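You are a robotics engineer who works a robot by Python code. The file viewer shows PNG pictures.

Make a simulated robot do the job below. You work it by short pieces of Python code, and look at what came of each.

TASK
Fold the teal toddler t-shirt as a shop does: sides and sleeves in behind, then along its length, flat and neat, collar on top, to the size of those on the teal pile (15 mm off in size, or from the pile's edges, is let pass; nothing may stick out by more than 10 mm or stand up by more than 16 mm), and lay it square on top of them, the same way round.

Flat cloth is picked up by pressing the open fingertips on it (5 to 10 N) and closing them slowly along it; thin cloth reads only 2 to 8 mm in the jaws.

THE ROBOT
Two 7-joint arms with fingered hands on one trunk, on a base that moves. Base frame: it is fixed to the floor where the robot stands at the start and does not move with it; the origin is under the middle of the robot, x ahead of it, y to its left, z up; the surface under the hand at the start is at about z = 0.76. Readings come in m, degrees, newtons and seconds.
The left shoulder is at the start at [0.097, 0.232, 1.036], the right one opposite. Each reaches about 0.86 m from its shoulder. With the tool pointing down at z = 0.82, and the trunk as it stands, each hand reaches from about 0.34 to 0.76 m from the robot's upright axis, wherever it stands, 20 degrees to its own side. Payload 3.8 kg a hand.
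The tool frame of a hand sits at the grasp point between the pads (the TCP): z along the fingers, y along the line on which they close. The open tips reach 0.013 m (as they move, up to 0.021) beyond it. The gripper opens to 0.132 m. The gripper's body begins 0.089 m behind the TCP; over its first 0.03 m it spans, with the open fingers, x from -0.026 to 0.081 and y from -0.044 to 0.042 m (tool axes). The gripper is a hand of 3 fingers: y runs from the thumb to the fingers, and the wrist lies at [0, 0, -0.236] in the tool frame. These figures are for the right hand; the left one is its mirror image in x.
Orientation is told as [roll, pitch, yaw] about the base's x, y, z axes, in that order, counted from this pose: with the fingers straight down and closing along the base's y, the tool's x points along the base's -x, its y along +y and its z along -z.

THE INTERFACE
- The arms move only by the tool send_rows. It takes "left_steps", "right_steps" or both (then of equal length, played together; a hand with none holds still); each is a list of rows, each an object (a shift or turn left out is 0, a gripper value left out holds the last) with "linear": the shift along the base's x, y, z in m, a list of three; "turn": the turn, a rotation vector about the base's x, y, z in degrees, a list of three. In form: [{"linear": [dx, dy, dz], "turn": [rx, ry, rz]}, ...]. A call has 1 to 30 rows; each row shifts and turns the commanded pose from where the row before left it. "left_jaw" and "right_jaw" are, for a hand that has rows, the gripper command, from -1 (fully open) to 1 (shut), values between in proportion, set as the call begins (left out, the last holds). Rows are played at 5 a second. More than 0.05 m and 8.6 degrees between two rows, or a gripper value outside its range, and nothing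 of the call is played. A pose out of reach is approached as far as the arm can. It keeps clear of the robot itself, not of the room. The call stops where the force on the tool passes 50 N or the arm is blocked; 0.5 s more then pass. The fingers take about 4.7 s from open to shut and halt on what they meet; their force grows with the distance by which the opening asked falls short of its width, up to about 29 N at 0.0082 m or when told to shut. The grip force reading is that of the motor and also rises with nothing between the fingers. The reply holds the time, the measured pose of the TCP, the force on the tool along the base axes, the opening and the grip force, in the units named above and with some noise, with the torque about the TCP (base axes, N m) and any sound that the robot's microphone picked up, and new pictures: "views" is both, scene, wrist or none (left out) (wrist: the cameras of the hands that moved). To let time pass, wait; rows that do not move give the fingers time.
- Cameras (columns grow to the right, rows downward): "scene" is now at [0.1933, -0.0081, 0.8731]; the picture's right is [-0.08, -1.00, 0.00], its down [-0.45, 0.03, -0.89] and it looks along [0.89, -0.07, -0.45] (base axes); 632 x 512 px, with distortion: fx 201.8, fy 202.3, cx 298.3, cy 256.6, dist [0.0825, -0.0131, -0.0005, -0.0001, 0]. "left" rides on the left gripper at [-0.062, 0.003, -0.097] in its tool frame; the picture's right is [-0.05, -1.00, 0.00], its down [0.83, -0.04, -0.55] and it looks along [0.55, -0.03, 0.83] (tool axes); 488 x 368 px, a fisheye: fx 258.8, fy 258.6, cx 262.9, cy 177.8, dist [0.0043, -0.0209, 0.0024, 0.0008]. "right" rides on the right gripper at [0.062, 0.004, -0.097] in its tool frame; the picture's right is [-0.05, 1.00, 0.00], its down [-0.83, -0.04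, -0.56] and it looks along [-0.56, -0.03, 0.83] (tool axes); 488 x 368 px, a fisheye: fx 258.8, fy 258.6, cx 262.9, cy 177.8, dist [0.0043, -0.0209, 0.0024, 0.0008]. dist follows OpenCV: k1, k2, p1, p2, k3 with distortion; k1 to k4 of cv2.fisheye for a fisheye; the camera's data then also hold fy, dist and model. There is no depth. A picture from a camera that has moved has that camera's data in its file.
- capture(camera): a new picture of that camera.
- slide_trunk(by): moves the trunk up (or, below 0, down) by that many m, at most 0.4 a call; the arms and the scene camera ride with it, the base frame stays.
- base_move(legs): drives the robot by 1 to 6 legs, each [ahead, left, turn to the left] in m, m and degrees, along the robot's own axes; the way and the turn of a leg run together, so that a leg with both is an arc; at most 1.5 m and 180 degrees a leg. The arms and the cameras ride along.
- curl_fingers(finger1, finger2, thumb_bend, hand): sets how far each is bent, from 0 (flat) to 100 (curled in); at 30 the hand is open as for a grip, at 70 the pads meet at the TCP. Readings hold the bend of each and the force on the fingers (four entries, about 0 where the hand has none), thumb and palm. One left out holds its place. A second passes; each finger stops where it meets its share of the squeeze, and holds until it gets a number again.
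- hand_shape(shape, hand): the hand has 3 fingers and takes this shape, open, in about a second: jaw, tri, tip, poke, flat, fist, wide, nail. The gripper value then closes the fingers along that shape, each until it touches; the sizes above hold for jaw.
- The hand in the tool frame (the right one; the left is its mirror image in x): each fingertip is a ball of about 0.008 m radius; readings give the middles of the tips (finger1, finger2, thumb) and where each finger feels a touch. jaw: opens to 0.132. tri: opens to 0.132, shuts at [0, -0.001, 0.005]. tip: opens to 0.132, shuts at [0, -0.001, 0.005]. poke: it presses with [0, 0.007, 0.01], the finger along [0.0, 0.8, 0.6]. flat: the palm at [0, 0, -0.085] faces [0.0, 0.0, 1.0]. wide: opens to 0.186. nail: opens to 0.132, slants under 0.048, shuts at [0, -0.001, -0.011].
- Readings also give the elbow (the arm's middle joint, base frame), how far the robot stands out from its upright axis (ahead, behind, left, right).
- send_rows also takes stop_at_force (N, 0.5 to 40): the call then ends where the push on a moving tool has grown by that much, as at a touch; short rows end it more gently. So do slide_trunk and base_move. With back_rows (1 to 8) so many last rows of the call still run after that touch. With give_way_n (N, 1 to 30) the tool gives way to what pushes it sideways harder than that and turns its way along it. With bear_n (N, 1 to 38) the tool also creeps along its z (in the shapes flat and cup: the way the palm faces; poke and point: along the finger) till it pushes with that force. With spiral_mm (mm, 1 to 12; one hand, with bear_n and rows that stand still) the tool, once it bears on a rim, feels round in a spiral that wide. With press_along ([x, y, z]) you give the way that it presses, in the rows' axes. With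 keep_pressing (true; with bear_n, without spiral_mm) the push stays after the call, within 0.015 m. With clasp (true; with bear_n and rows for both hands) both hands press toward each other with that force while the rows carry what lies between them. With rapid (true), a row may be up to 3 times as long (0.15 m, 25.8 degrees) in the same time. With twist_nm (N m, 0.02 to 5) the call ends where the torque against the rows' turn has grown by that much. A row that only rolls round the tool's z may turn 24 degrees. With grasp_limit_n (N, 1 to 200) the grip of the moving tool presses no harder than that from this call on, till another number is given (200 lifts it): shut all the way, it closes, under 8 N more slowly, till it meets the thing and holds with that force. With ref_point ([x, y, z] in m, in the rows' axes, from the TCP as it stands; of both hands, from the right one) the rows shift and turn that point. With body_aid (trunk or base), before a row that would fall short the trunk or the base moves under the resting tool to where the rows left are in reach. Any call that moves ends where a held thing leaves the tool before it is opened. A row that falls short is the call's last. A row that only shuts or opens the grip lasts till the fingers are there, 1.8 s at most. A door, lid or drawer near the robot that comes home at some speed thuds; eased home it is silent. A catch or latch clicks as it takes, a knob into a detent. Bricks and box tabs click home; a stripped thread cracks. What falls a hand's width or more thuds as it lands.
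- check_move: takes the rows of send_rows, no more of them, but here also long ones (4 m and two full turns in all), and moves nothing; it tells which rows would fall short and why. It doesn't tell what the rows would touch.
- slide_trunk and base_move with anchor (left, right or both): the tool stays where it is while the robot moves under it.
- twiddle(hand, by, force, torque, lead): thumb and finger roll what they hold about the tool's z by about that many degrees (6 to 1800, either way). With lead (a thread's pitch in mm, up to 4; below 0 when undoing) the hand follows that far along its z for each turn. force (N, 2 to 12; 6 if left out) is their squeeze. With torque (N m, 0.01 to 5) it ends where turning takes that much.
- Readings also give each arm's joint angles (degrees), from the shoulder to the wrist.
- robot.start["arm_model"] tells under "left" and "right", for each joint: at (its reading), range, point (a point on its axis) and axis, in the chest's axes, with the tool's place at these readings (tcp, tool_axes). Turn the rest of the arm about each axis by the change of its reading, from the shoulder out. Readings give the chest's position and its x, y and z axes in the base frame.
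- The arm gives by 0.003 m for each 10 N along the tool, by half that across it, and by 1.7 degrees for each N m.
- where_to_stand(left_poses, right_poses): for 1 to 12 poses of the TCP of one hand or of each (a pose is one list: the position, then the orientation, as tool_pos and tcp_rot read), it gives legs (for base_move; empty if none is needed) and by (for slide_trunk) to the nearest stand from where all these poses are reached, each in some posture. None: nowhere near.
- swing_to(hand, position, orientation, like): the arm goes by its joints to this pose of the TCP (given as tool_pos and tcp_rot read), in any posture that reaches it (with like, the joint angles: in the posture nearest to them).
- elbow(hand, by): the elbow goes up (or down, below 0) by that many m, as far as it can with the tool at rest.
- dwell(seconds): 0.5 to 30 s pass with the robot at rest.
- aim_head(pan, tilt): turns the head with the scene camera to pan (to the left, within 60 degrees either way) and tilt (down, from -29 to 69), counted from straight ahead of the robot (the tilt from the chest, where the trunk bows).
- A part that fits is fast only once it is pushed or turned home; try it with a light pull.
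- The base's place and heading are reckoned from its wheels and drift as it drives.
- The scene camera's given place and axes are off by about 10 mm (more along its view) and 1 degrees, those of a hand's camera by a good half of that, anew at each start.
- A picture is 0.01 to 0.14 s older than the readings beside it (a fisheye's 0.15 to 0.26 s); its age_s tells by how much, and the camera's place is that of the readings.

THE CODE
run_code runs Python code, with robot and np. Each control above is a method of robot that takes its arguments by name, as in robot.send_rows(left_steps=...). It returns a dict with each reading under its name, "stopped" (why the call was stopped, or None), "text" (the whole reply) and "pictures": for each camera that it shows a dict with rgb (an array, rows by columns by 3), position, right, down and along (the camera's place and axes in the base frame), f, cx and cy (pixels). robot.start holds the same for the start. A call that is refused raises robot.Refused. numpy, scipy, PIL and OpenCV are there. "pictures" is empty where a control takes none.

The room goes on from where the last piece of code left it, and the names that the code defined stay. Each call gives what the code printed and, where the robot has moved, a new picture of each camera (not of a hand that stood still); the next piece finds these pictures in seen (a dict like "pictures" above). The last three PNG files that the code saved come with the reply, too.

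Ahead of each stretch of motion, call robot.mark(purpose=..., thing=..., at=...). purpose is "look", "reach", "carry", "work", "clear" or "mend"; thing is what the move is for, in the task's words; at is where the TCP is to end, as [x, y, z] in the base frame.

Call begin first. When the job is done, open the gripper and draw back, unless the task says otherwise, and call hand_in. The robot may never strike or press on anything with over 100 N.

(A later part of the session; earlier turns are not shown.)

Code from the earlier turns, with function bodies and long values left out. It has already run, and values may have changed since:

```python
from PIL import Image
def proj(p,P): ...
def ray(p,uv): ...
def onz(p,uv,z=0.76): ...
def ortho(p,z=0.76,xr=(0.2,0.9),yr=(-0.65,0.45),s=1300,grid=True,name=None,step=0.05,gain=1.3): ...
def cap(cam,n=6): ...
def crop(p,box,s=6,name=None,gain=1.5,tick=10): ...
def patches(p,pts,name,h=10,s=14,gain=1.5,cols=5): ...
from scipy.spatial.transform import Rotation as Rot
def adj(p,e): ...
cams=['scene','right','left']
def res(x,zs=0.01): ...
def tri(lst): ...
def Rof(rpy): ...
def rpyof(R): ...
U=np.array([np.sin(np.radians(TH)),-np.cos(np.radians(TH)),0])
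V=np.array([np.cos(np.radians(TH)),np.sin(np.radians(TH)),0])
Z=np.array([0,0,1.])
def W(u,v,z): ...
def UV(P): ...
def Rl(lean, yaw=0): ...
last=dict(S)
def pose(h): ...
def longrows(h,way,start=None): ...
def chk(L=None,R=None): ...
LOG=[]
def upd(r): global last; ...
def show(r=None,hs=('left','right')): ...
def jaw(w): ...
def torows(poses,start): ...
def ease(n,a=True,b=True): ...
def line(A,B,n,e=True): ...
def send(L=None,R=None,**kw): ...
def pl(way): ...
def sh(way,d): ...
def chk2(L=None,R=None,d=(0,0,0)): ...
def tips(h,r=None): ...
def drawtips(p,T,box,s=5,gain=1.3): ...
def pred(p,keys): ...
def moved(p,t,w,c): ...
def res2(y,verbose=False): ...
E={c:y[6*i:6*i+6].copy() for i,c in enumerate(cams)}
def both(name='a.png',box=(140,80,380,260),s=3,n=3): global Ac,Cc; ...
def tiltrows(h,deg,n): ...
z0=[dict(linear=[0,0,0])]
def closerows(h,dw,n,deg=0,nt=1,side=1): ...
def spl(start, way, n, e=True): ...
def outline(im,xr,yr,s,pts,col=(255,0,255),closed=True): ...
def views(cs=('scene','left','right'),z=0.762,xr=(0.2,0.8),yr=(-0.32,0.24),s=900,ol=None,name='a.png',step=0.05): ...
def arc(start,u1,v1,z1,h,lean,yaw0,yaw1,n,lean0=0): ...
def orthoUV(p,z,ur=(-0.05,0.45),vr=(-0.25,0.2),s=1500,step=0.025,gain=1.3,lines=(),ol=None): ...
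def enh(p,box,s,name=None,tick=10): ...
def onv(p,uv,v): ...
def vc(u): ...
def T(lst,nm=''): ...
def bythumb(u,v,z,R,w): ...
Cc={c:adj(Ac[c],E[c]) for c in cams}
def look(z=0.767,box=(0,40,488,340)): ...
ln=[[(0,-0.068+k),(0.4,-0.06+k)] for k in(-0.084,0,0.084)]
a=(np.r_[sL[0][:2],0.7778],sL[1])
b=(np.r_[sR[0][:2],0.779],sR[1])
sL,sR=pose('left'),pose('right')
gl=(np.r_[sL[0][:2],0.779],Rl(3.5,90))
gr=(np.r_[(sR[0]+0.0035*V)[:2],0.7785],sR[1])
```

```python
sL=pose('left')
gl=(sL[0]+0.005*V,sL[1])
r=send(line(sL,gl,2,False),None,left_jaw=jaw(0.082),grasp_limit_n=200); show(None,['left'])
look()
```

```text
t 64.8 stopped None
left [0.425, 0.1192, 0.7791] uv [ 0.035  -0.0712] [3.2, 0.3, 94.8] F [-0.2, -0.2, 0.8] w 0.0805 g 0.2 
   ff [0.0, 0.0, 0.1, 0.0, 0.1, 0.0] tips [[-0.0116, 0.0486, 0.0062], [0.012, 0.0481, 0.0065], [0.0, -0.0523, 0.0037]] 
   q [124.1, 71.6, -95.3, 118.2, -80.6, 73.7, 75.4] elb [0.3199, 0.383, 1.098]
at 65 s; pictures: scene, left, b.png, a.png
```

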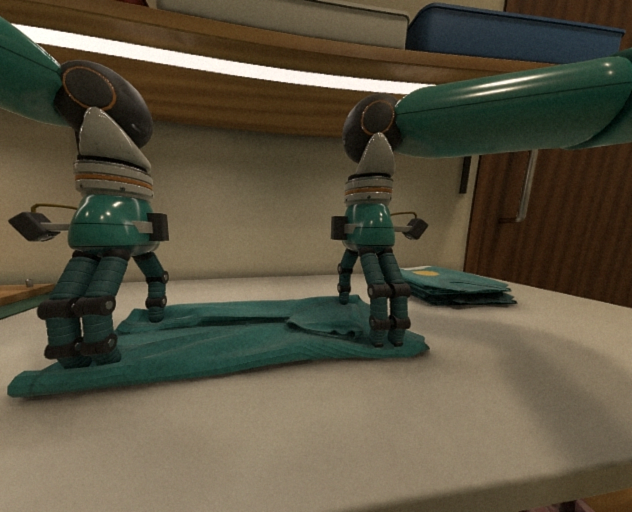

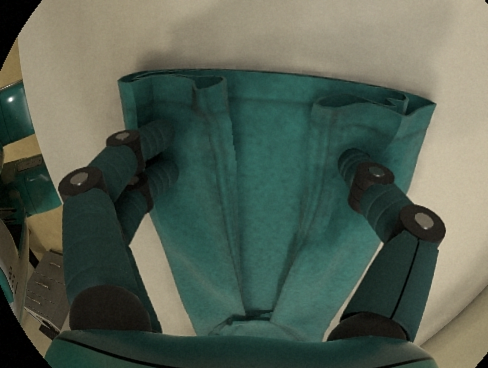

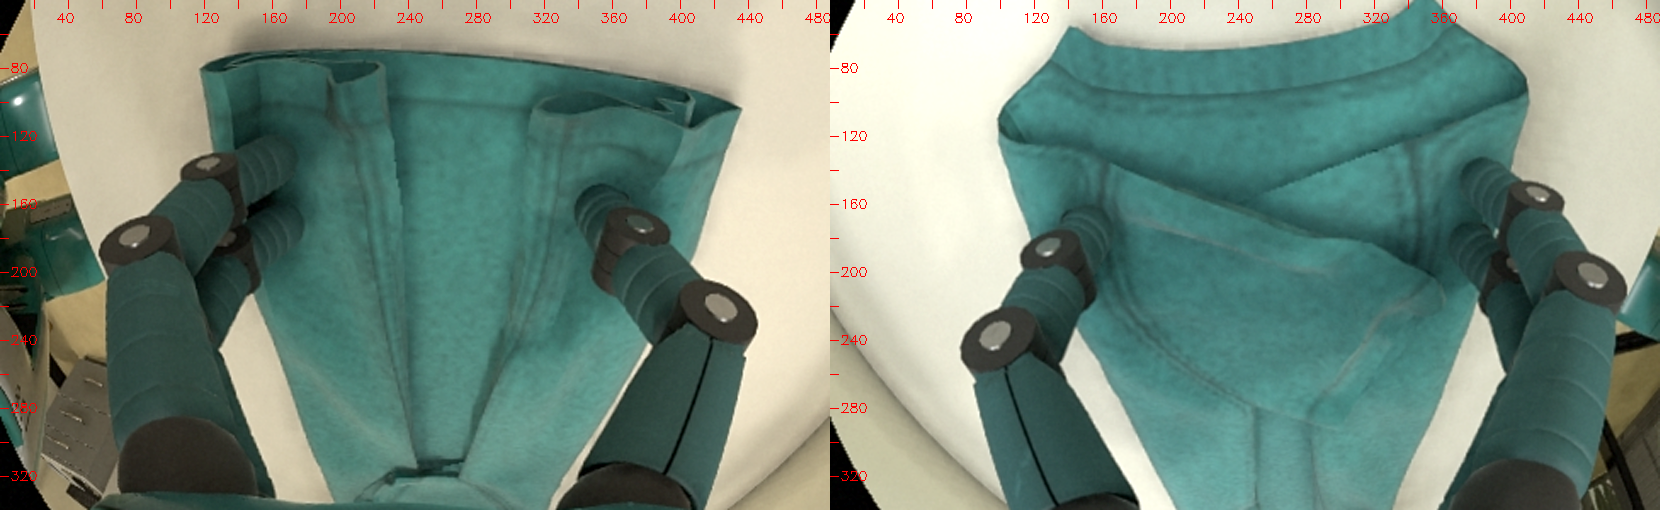

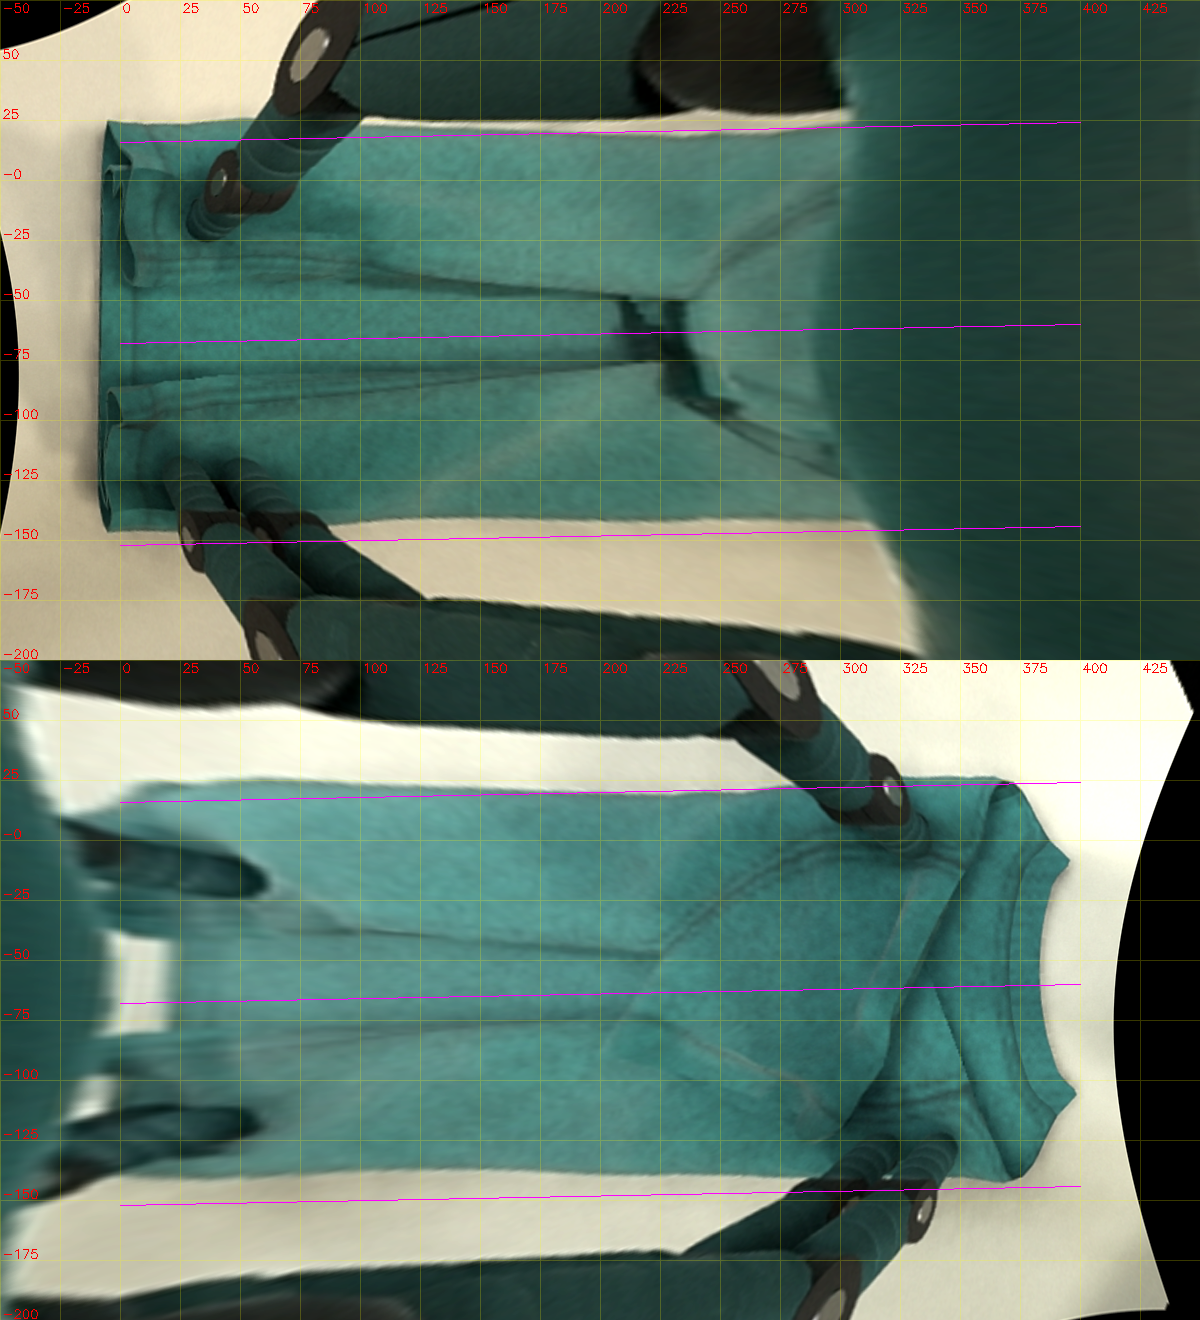

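```python
def Ru(lean,yaw=0,lv=0): return Rot.from_rotvec(V*np.radians(lean)).as_matrix()@Rl(lv,yaw)
sL,sR=pose('left'),pose('right')
print(np.round(UV(sL[0]),4),np.round(UV(sR[0]),4))
uL=(sL[0]+0.026*Z,sL[1]); uR=(sR[0]+0.026*Z,sR[1])
hL=(W(.360,.008,.815),Ru(3,0)); hR=(W(.362,-.123,.815),Ru(3,0))
wl=spl(uL,[(W(.07,-.05,.825),Rl(0,80)),(W(.25,.008,.828),Ru(1,25)),hL],16)
wr=line(uR,(W(.362,-.123,.822),Ru(3,0)),12)+line((W(.362,-.123,.822),Ru(3,0)),hR,4)
chk2([uL]+wl,[uR]+wr)
robot.mark(purpose='reach',thing='shoulders of the teal t-shirt',at=[float(a) for a in hR[0]])
send(line(sL,uL,3,False),line(sR,uR,3,False))
send(wl,wr,left_jaw=jaw(0.034),right_jaw=jaw(0.034)); show()
ln=[[(0,-0.060+k),(0.4,-0.057+k)] for k in(-0.084,0,0.084)]
both('b.png',box=(0,0,488,368),s=1.7,n=5)
Image.fromarray(np.hstack([orthoUV(Cc[c],0.765,vr=(-0.18,0.07),s=2800,ur=(0.2,0.45),lines=ln) for c in('left','right')])).save('a.png')
```

```text
[ 0.035  -0.0712] [ 0.3324 -0.0655]
   every row is in reach
Traceback (most recent call last):
  File "code53", line 12, in <module>
    send(wl,wr,left_jaw=jaw(0.034),right_jaw=jaw(0.034)); show()
    ~~~~^^^^^^^^^^^^^^^^^^^^^^^^^^^^^^^^^^^^^^^^^^^^^^^^
  File "code8", line 30, in send
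    return upd(robot.send_rows(**kw))
               ~~~~~~~~~~~~~~~^^^^^^
Refused: row 5 steps farther than a row can; nothing moved
at 66 s; pictures: scene, right, left
```

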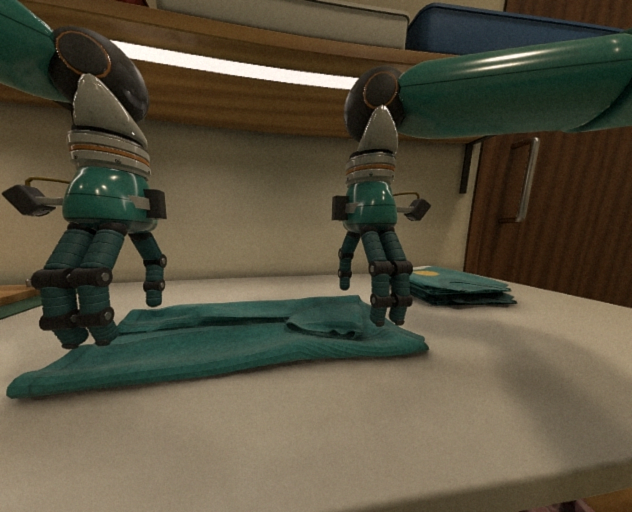

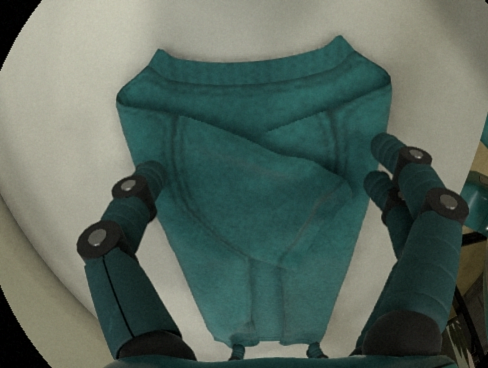

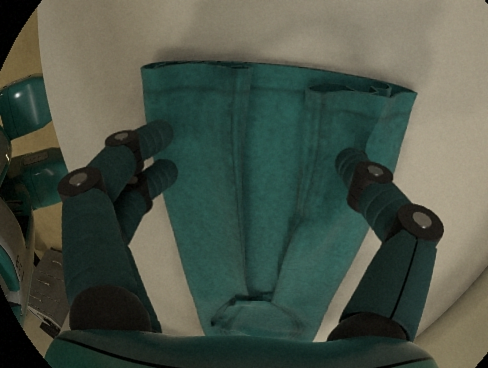

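```python
ln=[[(0,-0.060+k),(0.4,-0.057+k)] for k in(-0.084,0,0.084)]
Ac={c:cap(c,5) for c in cams}; Cc={c:adj(Ac[c],E[c]) for c in cams}; Cstrip=Cc
Image.fromarray(np.hstack([orthoUV(Cc['left'],0.766,vr=(-0.18,0.07),s=2800,ur=(-0.04,0.22),lines=ln),orthoUV(Cc['right'],0.766,vr=(-0.18,0.07),s=2800,ur=(0.18,0.44),lines=ln)])).save('c.png')
uL,uR=pose('left'),pose('right')
wl=spl(uL,[(W(.07,-.05,.825),Rl(0,78)),(W(.25,.008,.828),Ru(1,28)),hL],18)
mR=(W(.362,-.123,.822),Ru(3,0))
wr=line(uR,mR,15)+line(mR,hR,3)
chk2(wl,wr)
robot.mark(purpose='reach',thing='shoulders of the teal t-shirt',at=[float(a) for a in hR[0]])
send(wl,wr,left_jaw=jaw(0.034),right_jaw=jaw(0.034)); show()
both('b.png',box=(0,0,488,368),s=1.7,n=5)
Image.fromarray(np.hstack([orthoUV(Cc[c],0.765,vr=(-0.18,0.07),s=2800,ur=(0.2,0.45),lines=ln) for c in('left','right')])).save('a.png')
```

```text
every row is in reach
t 69.9 stopped None
left [0.5319, -0.1978, 0.8154] uv [0.3598 0.0088] [3.3, -0.1, 4.7] F [0.0, -0.1, -0.2] w 0.0348 g 0.1 
   ff [0.0, 0.0, 0.0, 0.0, 0.0, 0.0] tips [[-0.0132, 0.0244, 0.0045], [0.0116, 0.0249, 0.0052], [0.0, -0.0258, 0.0038]] 
   q [131.2, 5.4, -85.4, 38.0, -78.9, 90.2, -25.3] elb [0.3592, 0.0321, 1.0591]
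right [0.4016, -0.2111, 0.8157] uv [ 0.3622 -0.1221] [3.3, 0.1, 4.9] F [-0.1, 0.5, 0.1] w 0.034 g 0.0 
   ff [0.0, 0.0, 0.1, 0.0, 0.0, 0.1] tips [[0.0123, 0.0254, 0.005], [-0.0121, 0.0244, 0.0053], [0.0005, -0.0265, 0.0037]] 
   q [105.5, 73.5, -64.9, 125.7, 95.6, -87.6, -17.9] elb [0.307, -0.508, 1.045]
at 70 s; pictures: scene, right, left, c.png, b.png, a.png
```

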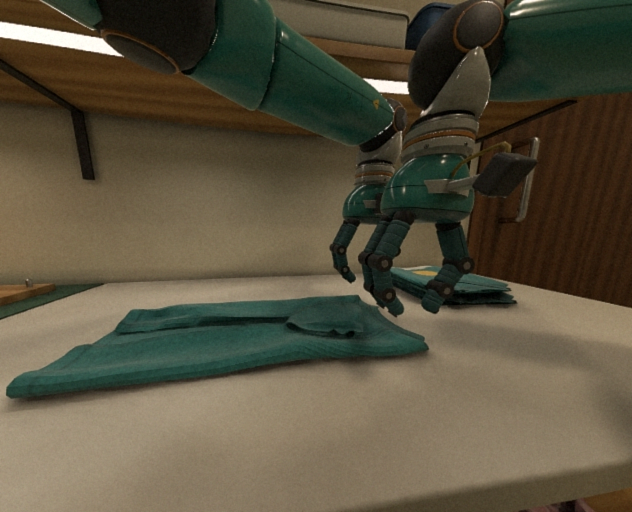

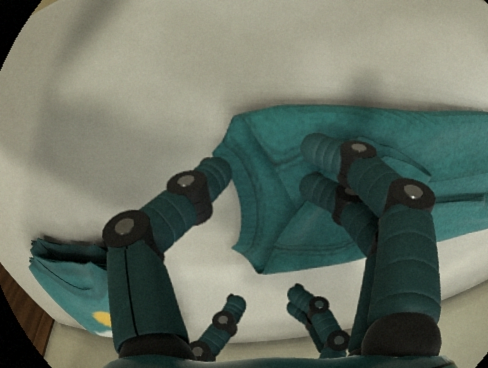

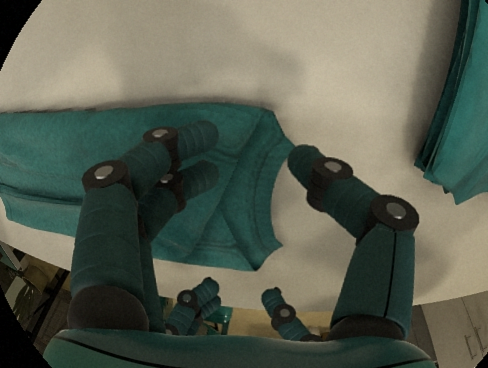

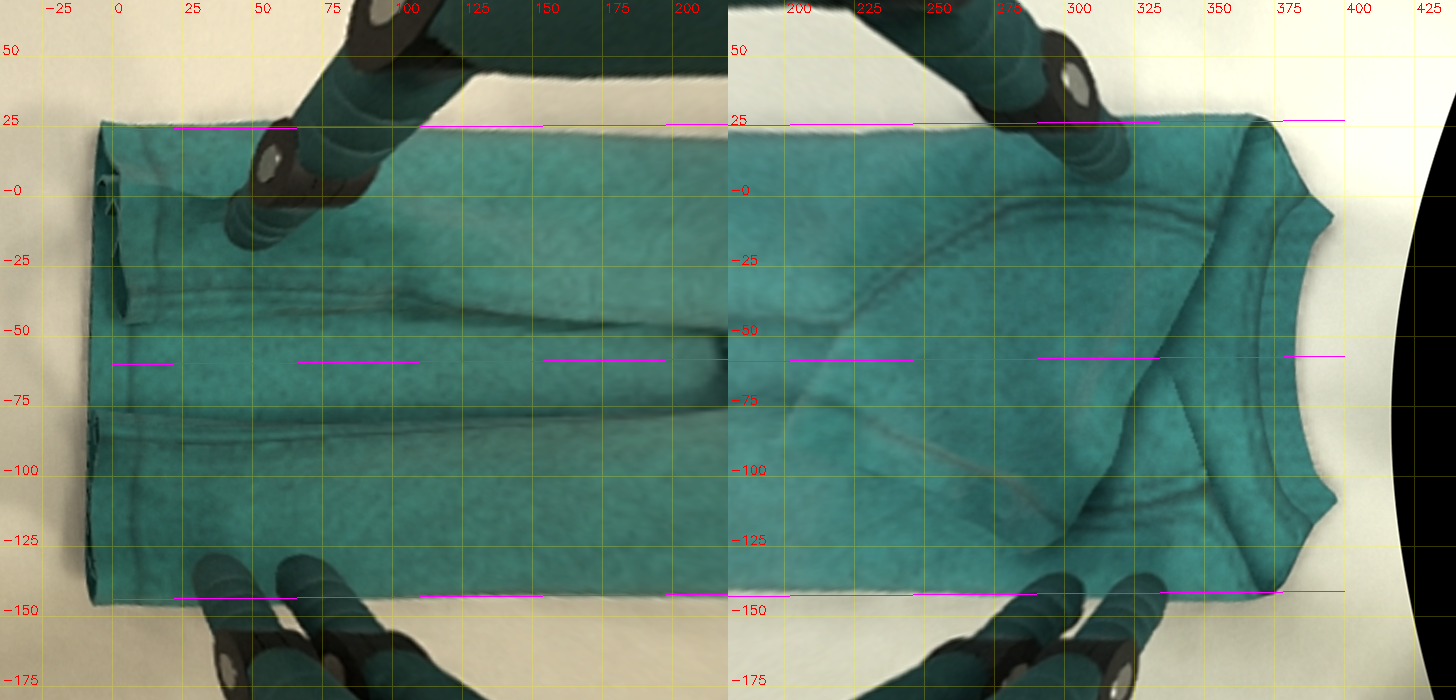

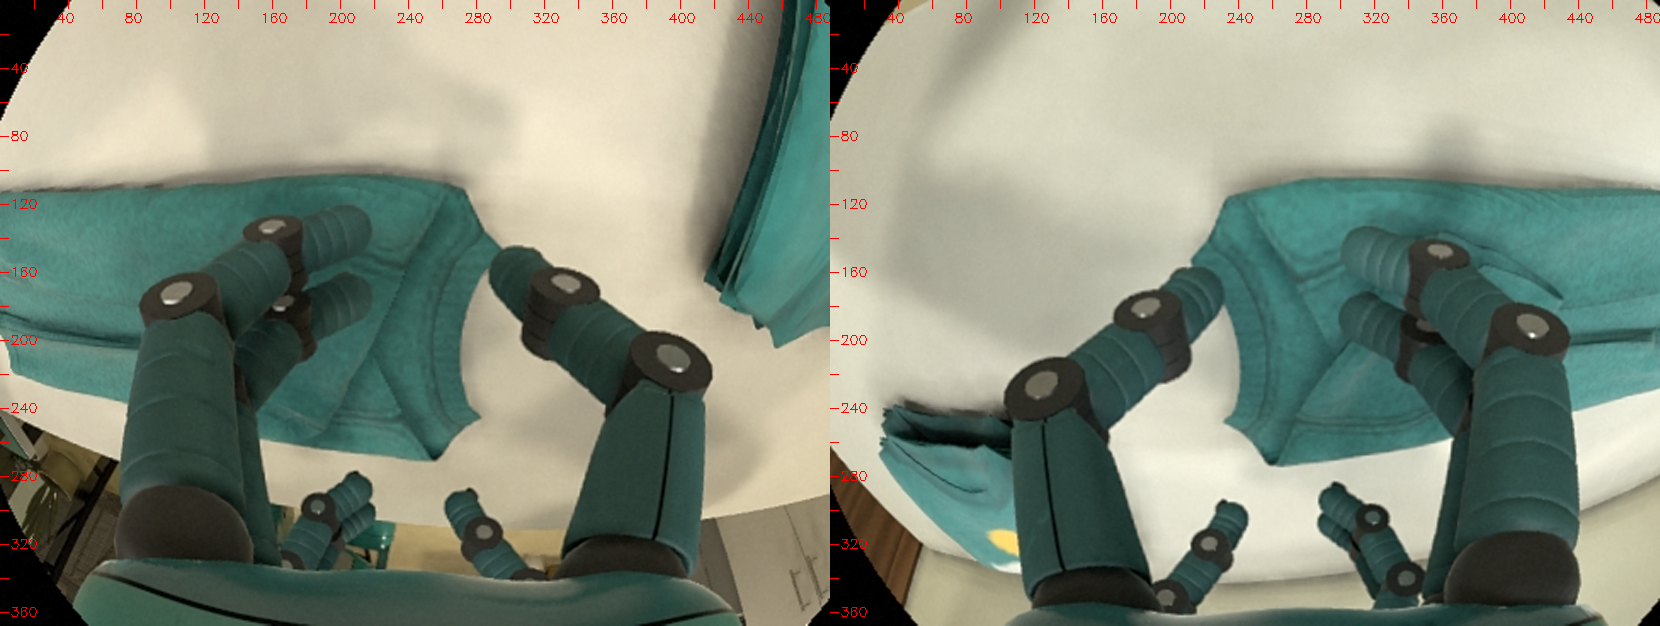

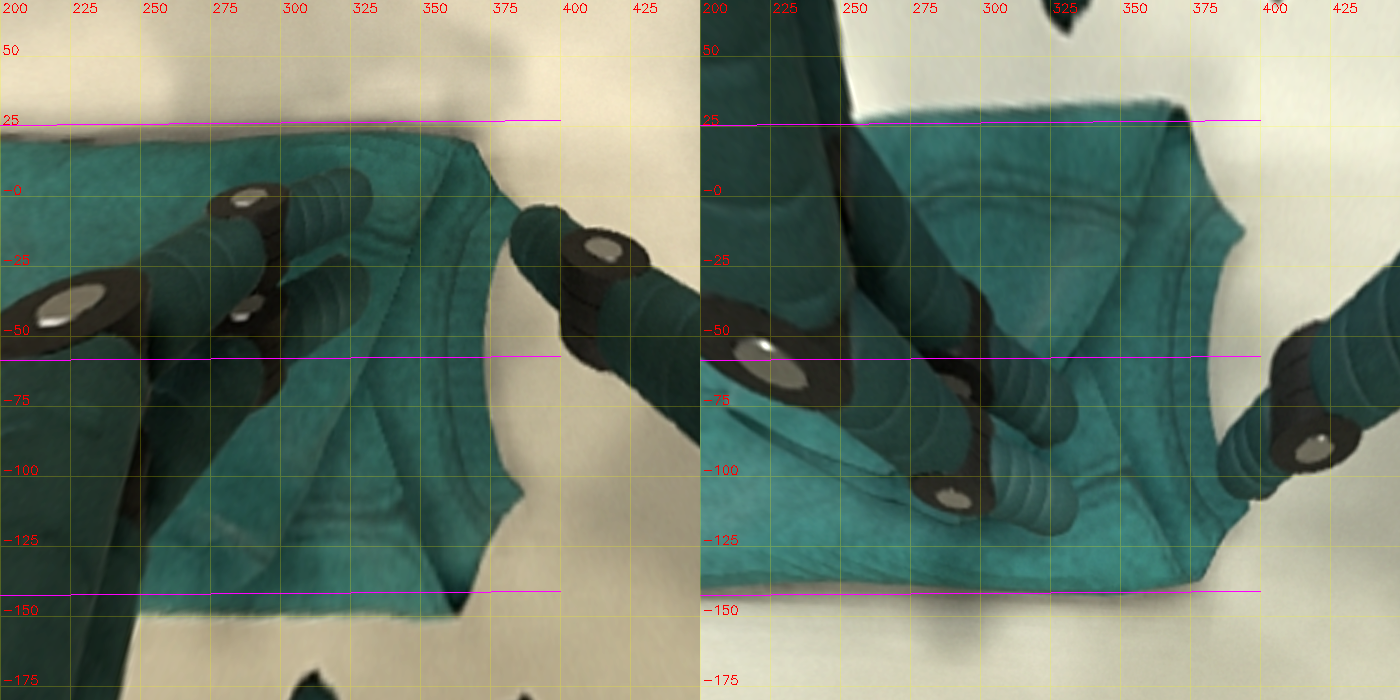

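```python
gL=(W(.3555,.007,.781),Ru(5.5,0)); gR=(W(.365,-.1235,.781),Ru(5.5,0))
chk2([gL],[gR])
robot.mark(purpose='reach',thing='shoulders of the teal t-shirt',at=[float(gR[0][0]),float(gR[0][1]),0.775])
send(line(pose('left'),gL,4),line(pose('right'),gR,4))
r=upd(robot.send_rows(left_steps=z0*5,right_steps=z0*5,bear_n=6)); show(); print(r['left_wrist_torque'],r['right_wrist_torque'])
both()
```

```text
every row is in reach
t 72.2 stopped None
left [0.5298, -0.194, 0.7736] uv [0.3558 0.007 ] [5.2, -0.5, 4.7] F [0.4, -0.9, 6.2] w 0.0352 g 0.0 
   ff [0.0, 0.0, 0.0, 0.0, 5.1, 0.0] tips [[-0.0132, 0.0244, 0.0045], [0.0116, 0.0249, 0.0052], [0.0, -0.0258, 0.0038]] 
   q [127.8, 3.5, -87.7, 37.2, -80.9, 88.0, -25.0] elb [0.357, 0.0269, 1.0359]
right [0.4, -0.2137, 0.775] uv [ 0.3646 -0.1239] [5.1, -0.3, 4.4] F [-0.4, -0.8, 7.0] w 0.0343 g 0.1 
   ff [0.0, 0.0, 0.1, 0.0, 6.1, 0.0] tips [[0.0123, 0.0254, 0.005], [-0.0121, 0.0244, 0.0053], [0.0005, -0.0265, 0.0037]] 
   q [101.0, 74.2, -67.9, 126.5, 90.4, -81.6, -18.6] elb [0.3, -0.5158, 1.0289]
[-0.07, 0.07, 0.01] [-0.24, -0.03, 0.0]
at 72 s; pictures: scene, right, left, a.png
```

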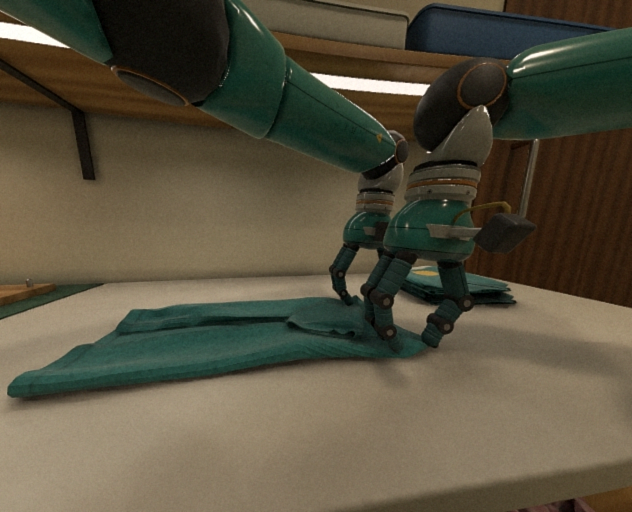

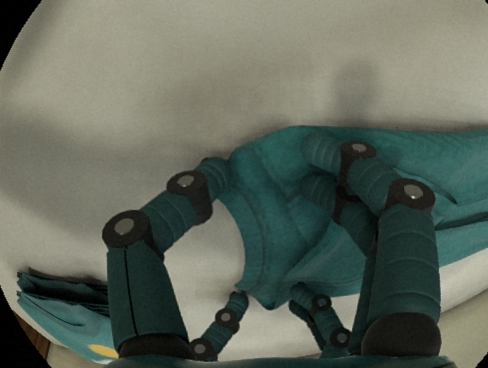

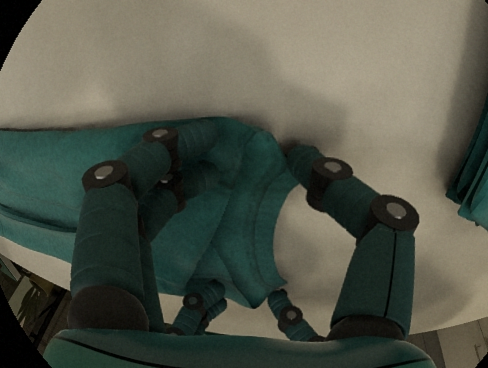

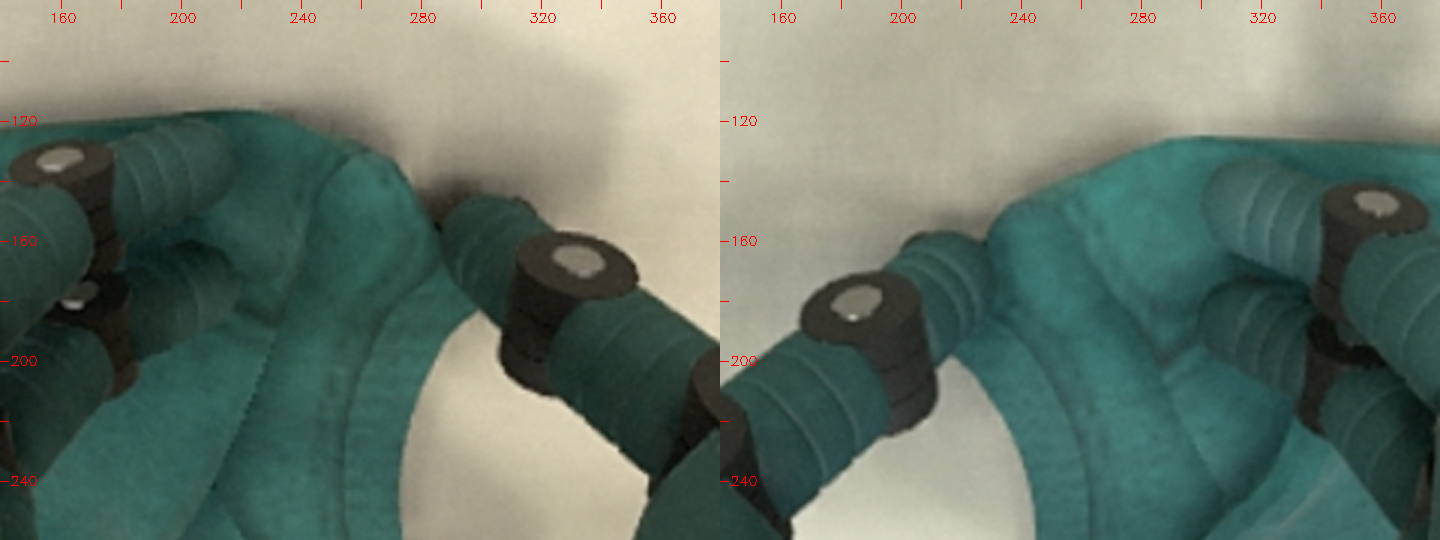

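```python
robot.mark(purpose='work',thing='shoulders of the teal t-shirt',at=[0.399,-0.195,0.775])
r=upd(robot.send_rows(left_steps=closerows('left',0.038,6,2.5,3,side=-1)+z0*3,right_steps=closerows('right',0.038,6,2.5,3,side=-1)+z0*3,bear_n=6,left_jaw=1,right_jaw=1,grasp_limit_n=14)); show()
both()
crop(Ac['scene'],(0,250,480,420),3,'c.png',gain=1.9);
```

```text
t 74.5 stopped None
left [0.5283, -0.1734, 0.7753] uv [0.3352 0.0073] [2.9, -0.3, 4.7] F [-0.1, 0.6, 7.7] w 0.0 g 14.6 
   ff [0.0, 0.0, 0.0, 0.0, 0.0, 0.0] tips [[-0.0124, 0.0031, 0.0061], [0.0116, 0.0035, 0.0044], [-0.0002, -0.0112, 0.0055]] 
   q [126.9, 11.9, -87.1, 50.6, -81.0, 85.4, -20.2] elb [0.377, 0.0701, 1.0439]
right [0.3995, -0.1929, 0.7753] uv [ 0.3438 -0.1227] [3.0, -0.4, 4.7] F [-0.2, 0.3, 5.7] w 0.0 g 13.3 
   ff [0.0, 0.0, 0.0, 0.1, 0.0, 0.0] tips [[0.0127, 0.0034, 0.0056], [-0.0127, 0.0021, 0.0046], [-0.0005, -0.0122, 0.0043]] 
   q [103.1, 69.1, -68.8, 125.6, 89.1, -84.7, -14.4] elb [0.321, -0.4939, 1.0241]
at 75 s; pictures: scene, right, left, a.png, c.png
```

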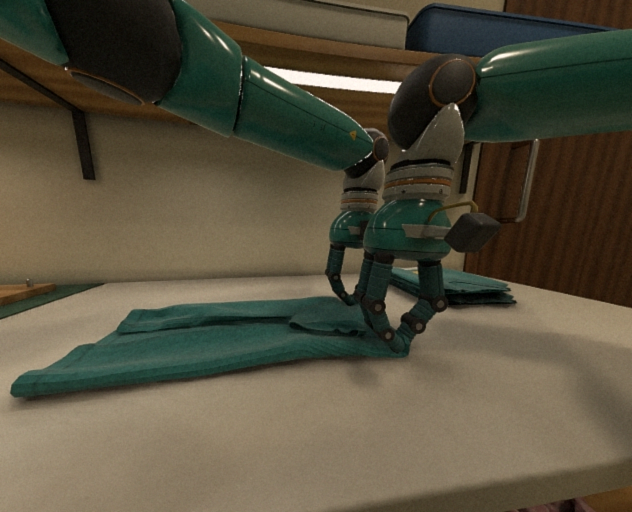

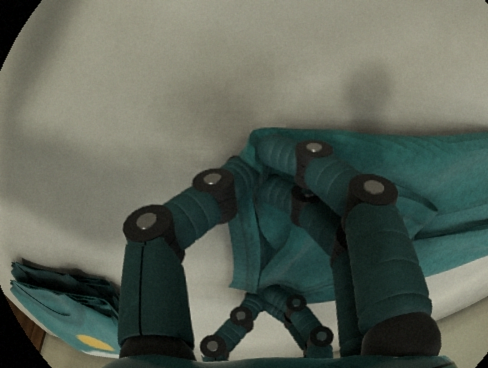

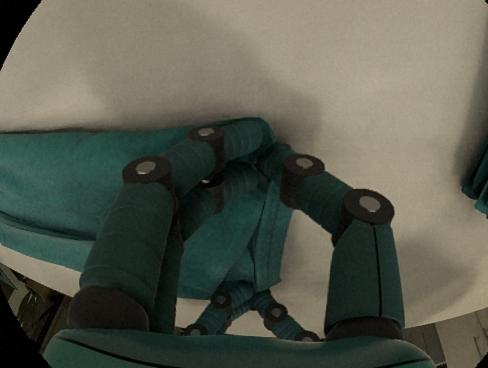

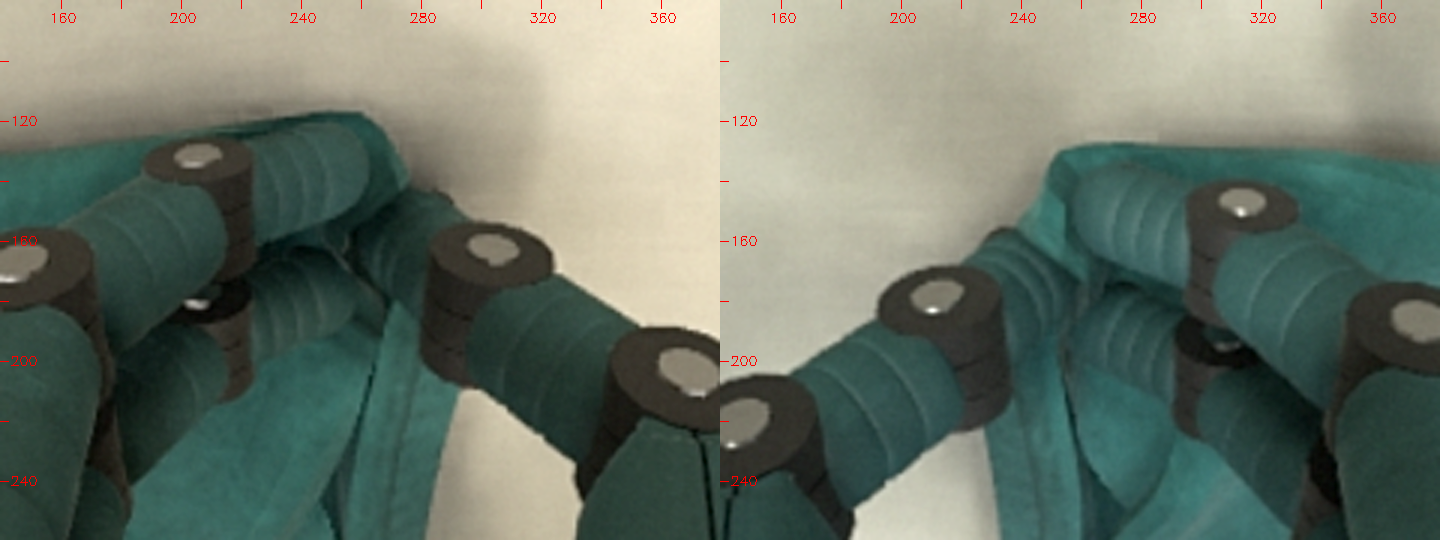

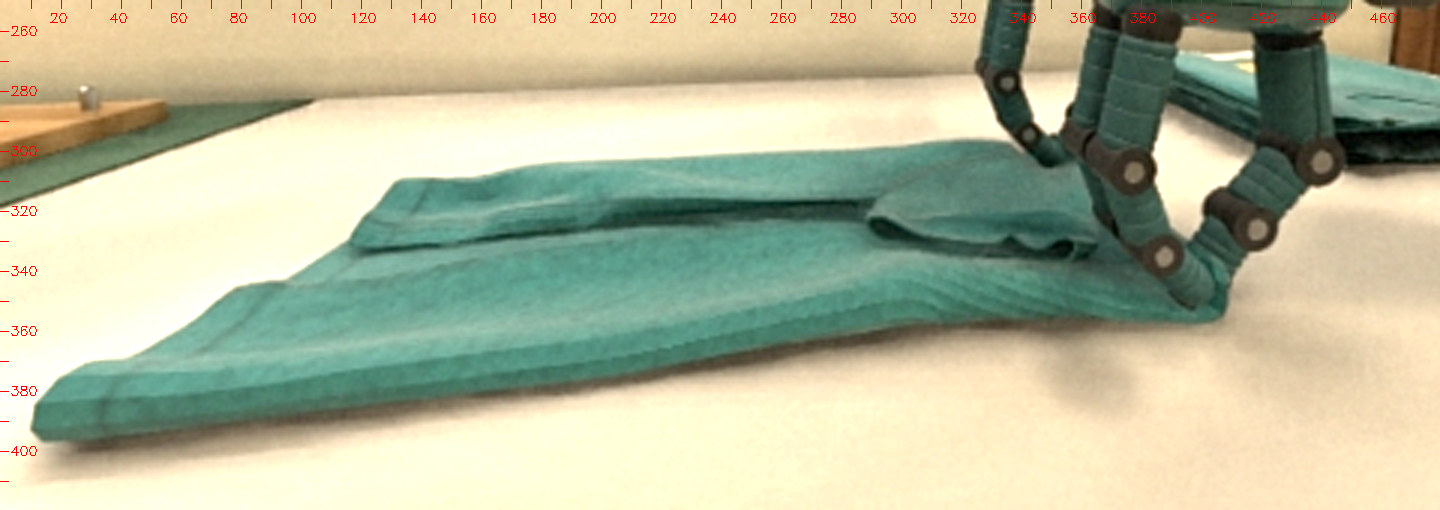

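```python
sL,sR=pose('left'),pose('right')
def wayf(v,du,pts): return [(W(u+du*k,v,z),Ru(l,0)) for u,z,l,k in pts]
pts=[(.334,.793,2,1),(.305,.820,0,.9),(.25,.838,-3,.7),(.17,.843,-7,.5)]
wl=spl(sL,wayf(.0073,-.006,pts),14); wr=spl(sR,wayf(-.1235,.003,pts),14)
chk2(wl,wr)
robot.mark(purpose='work',thing='teal t-shirt, folded along its length',at=[float(a) for a in W(.042,-.1235,.80)])
send(wl,wr); show()
both('b.png',box=(0,0,488,368),s=1.7)
crop(Ac['scene'],(0,220,480,420),3,'c.png',gain=1.9);
```

```text
every row is in reach
t 77.9 stopped None
left [0.5134, -0.0058, 0.8402] uv [0.1669 0.0065] [-7.1, -0.1, 5.0] F [-0.5, 0.4, -0.1] w 0.0 g 13.9 
   ff [0.1, 0.0, 0.0, 0.0, 0.1, 0.0] tips [[-0.0124, 0.0031, 0.0061], [0.0123, 0.002, 0.0034], [-0.0003, -0.0106, 0.0042]] 
   q [122.9, 51.9, -80.3, 93.7, -79.1, 80.6, -16.6] elb [0.375, 0.29, 1.0829]
right [0.3832, -0.022, 0.8408] uv [ 0.1722 -0.1246] [-7.2, 0.2, 4.5] F [0.7, -0.4, 0.0] w 0.0 g 14.8 
   ff [0.1, 0.0, 0.0, 0.1, 0.0, 0.0] tips [[0.0118, 0.0032, 0.0047], [-0.0127, 0.0021, 0.0046], [-0.0005, -0.0122, 0.0043]] 
   q [122.1, 33.3, -72.0, 104.7, 95.7, -99.8, 3.9] elb [0.3959, -0.2909, 1.059]
at 78 s; pictures: scene, right, left, b.png, c.png
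```

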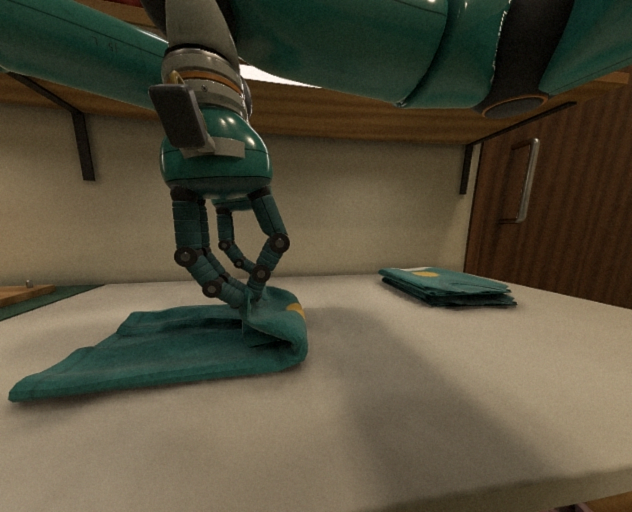

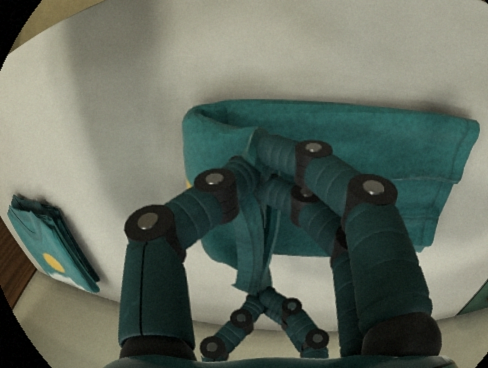

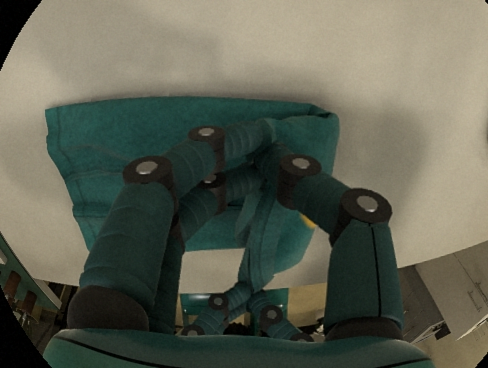

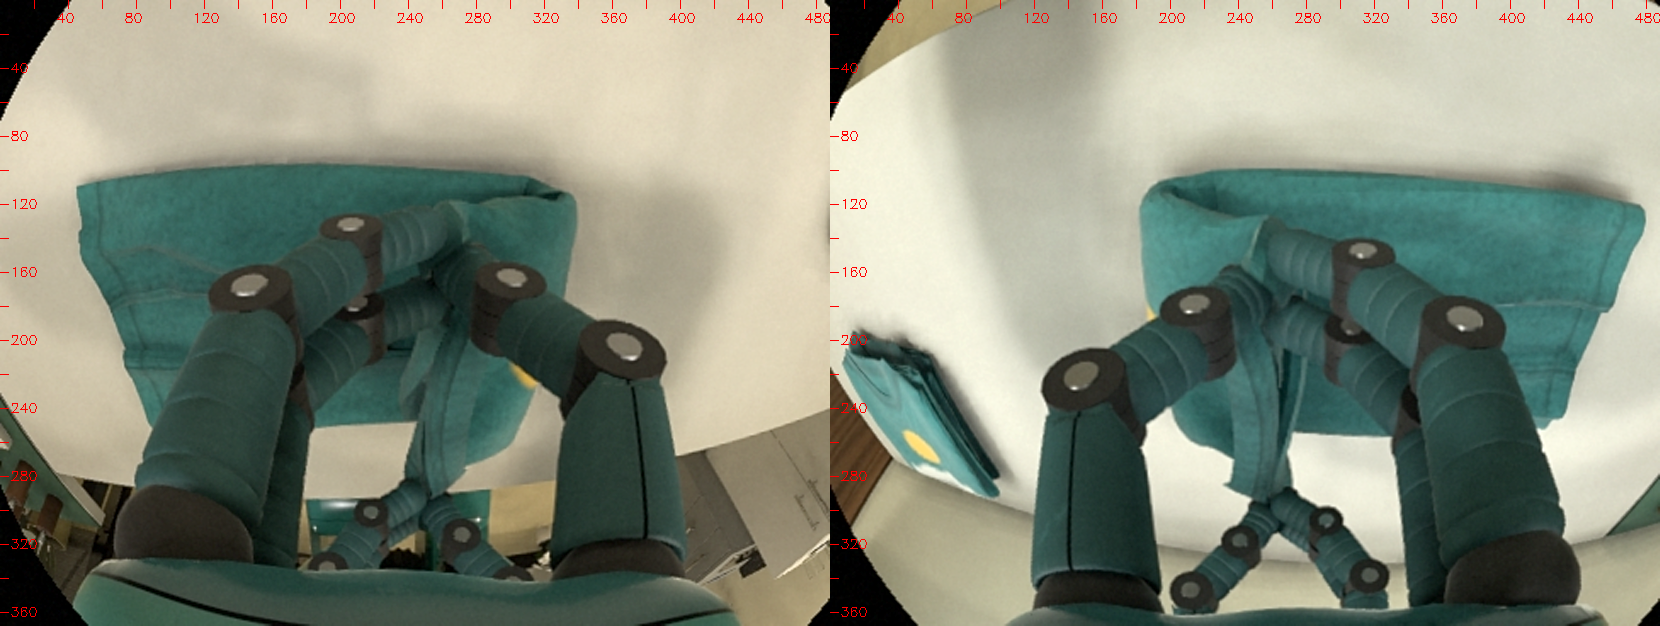

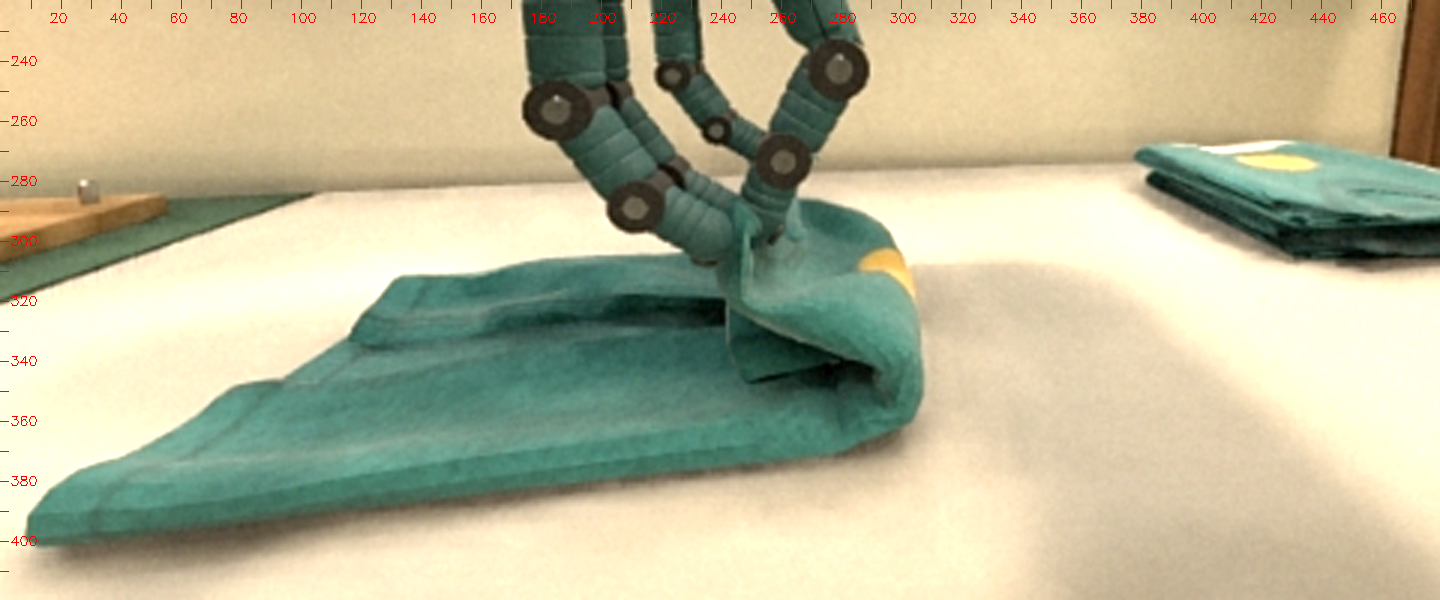

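```python
sL,sR=pose('left'),pose('right')
pts=[(.12,.840,-10,.4),(.078,.826,-13,.3),(.049,.803,-15,.3)]
wl=spl(sL,wayf(.006,-.006,pts),11); wr=spl(sR,wayf(-.1255,.003,pts),11)
chk2(wl,wr)
send(wl,wr); show()
both('b.png',box=(0,0,488,368),s=1.7)
crop(Ac['scene'],(0,240,320,420),4.5,'c.png',gain=1.9)
Image.fromarray(np.hstack([orthoUV(Cc[c],0.772,vr=(-0.18,0.07),s=2600,ur=(-0.05,0.23),lines=ln) for c in('left','right')])).save('a.png')
```

```text
every row is in reach
t 80.6 stopped None
left [0.5034, 0.1138, 0.8032] uv [0.0469 0.0065] [-14.6, 0.4, 4.5] F [-0.8, 0.7, 0.1] w 0.0 g 14.3 
   ff [0.0, 0.1, 0.0, 0.1, 0.1, 0.0] tips [[-0.0124, 0.0031, 0.0061], [0.0123, 0.002, 0.0034], [-0.0003, -0.0106, 0.0042]] 
   q [111.9, 73.7, -78.2, 104.5, -76.9, 71.2, -31.1] elb [0.311, 0.4031, 1.0619]
right [0.3726, 0.0995, 0.8032] uv [ 0.0502 -0.125 ] [-14.8, 0.1, 4.8] F [1.2, -0.2, 0.4] w 0.0 g 14.3 
   ff [0.0, 0.0, 0.0, 0.1, 0.1, 0.1] tips [[0.0118, 0.0032, 0.0047], [-0.0127, 0.0021, 0.0046], [-0.0005, -0.0122, 0.0043]] 
   q [128.0, 6.2, -78.6, 73.8, 93.9, -101.6, 0.0] elb [0.3631, -0.1389, 1.0458]
at 81 s; pictures: scene, right, left, b.png, c.png, a.png
```

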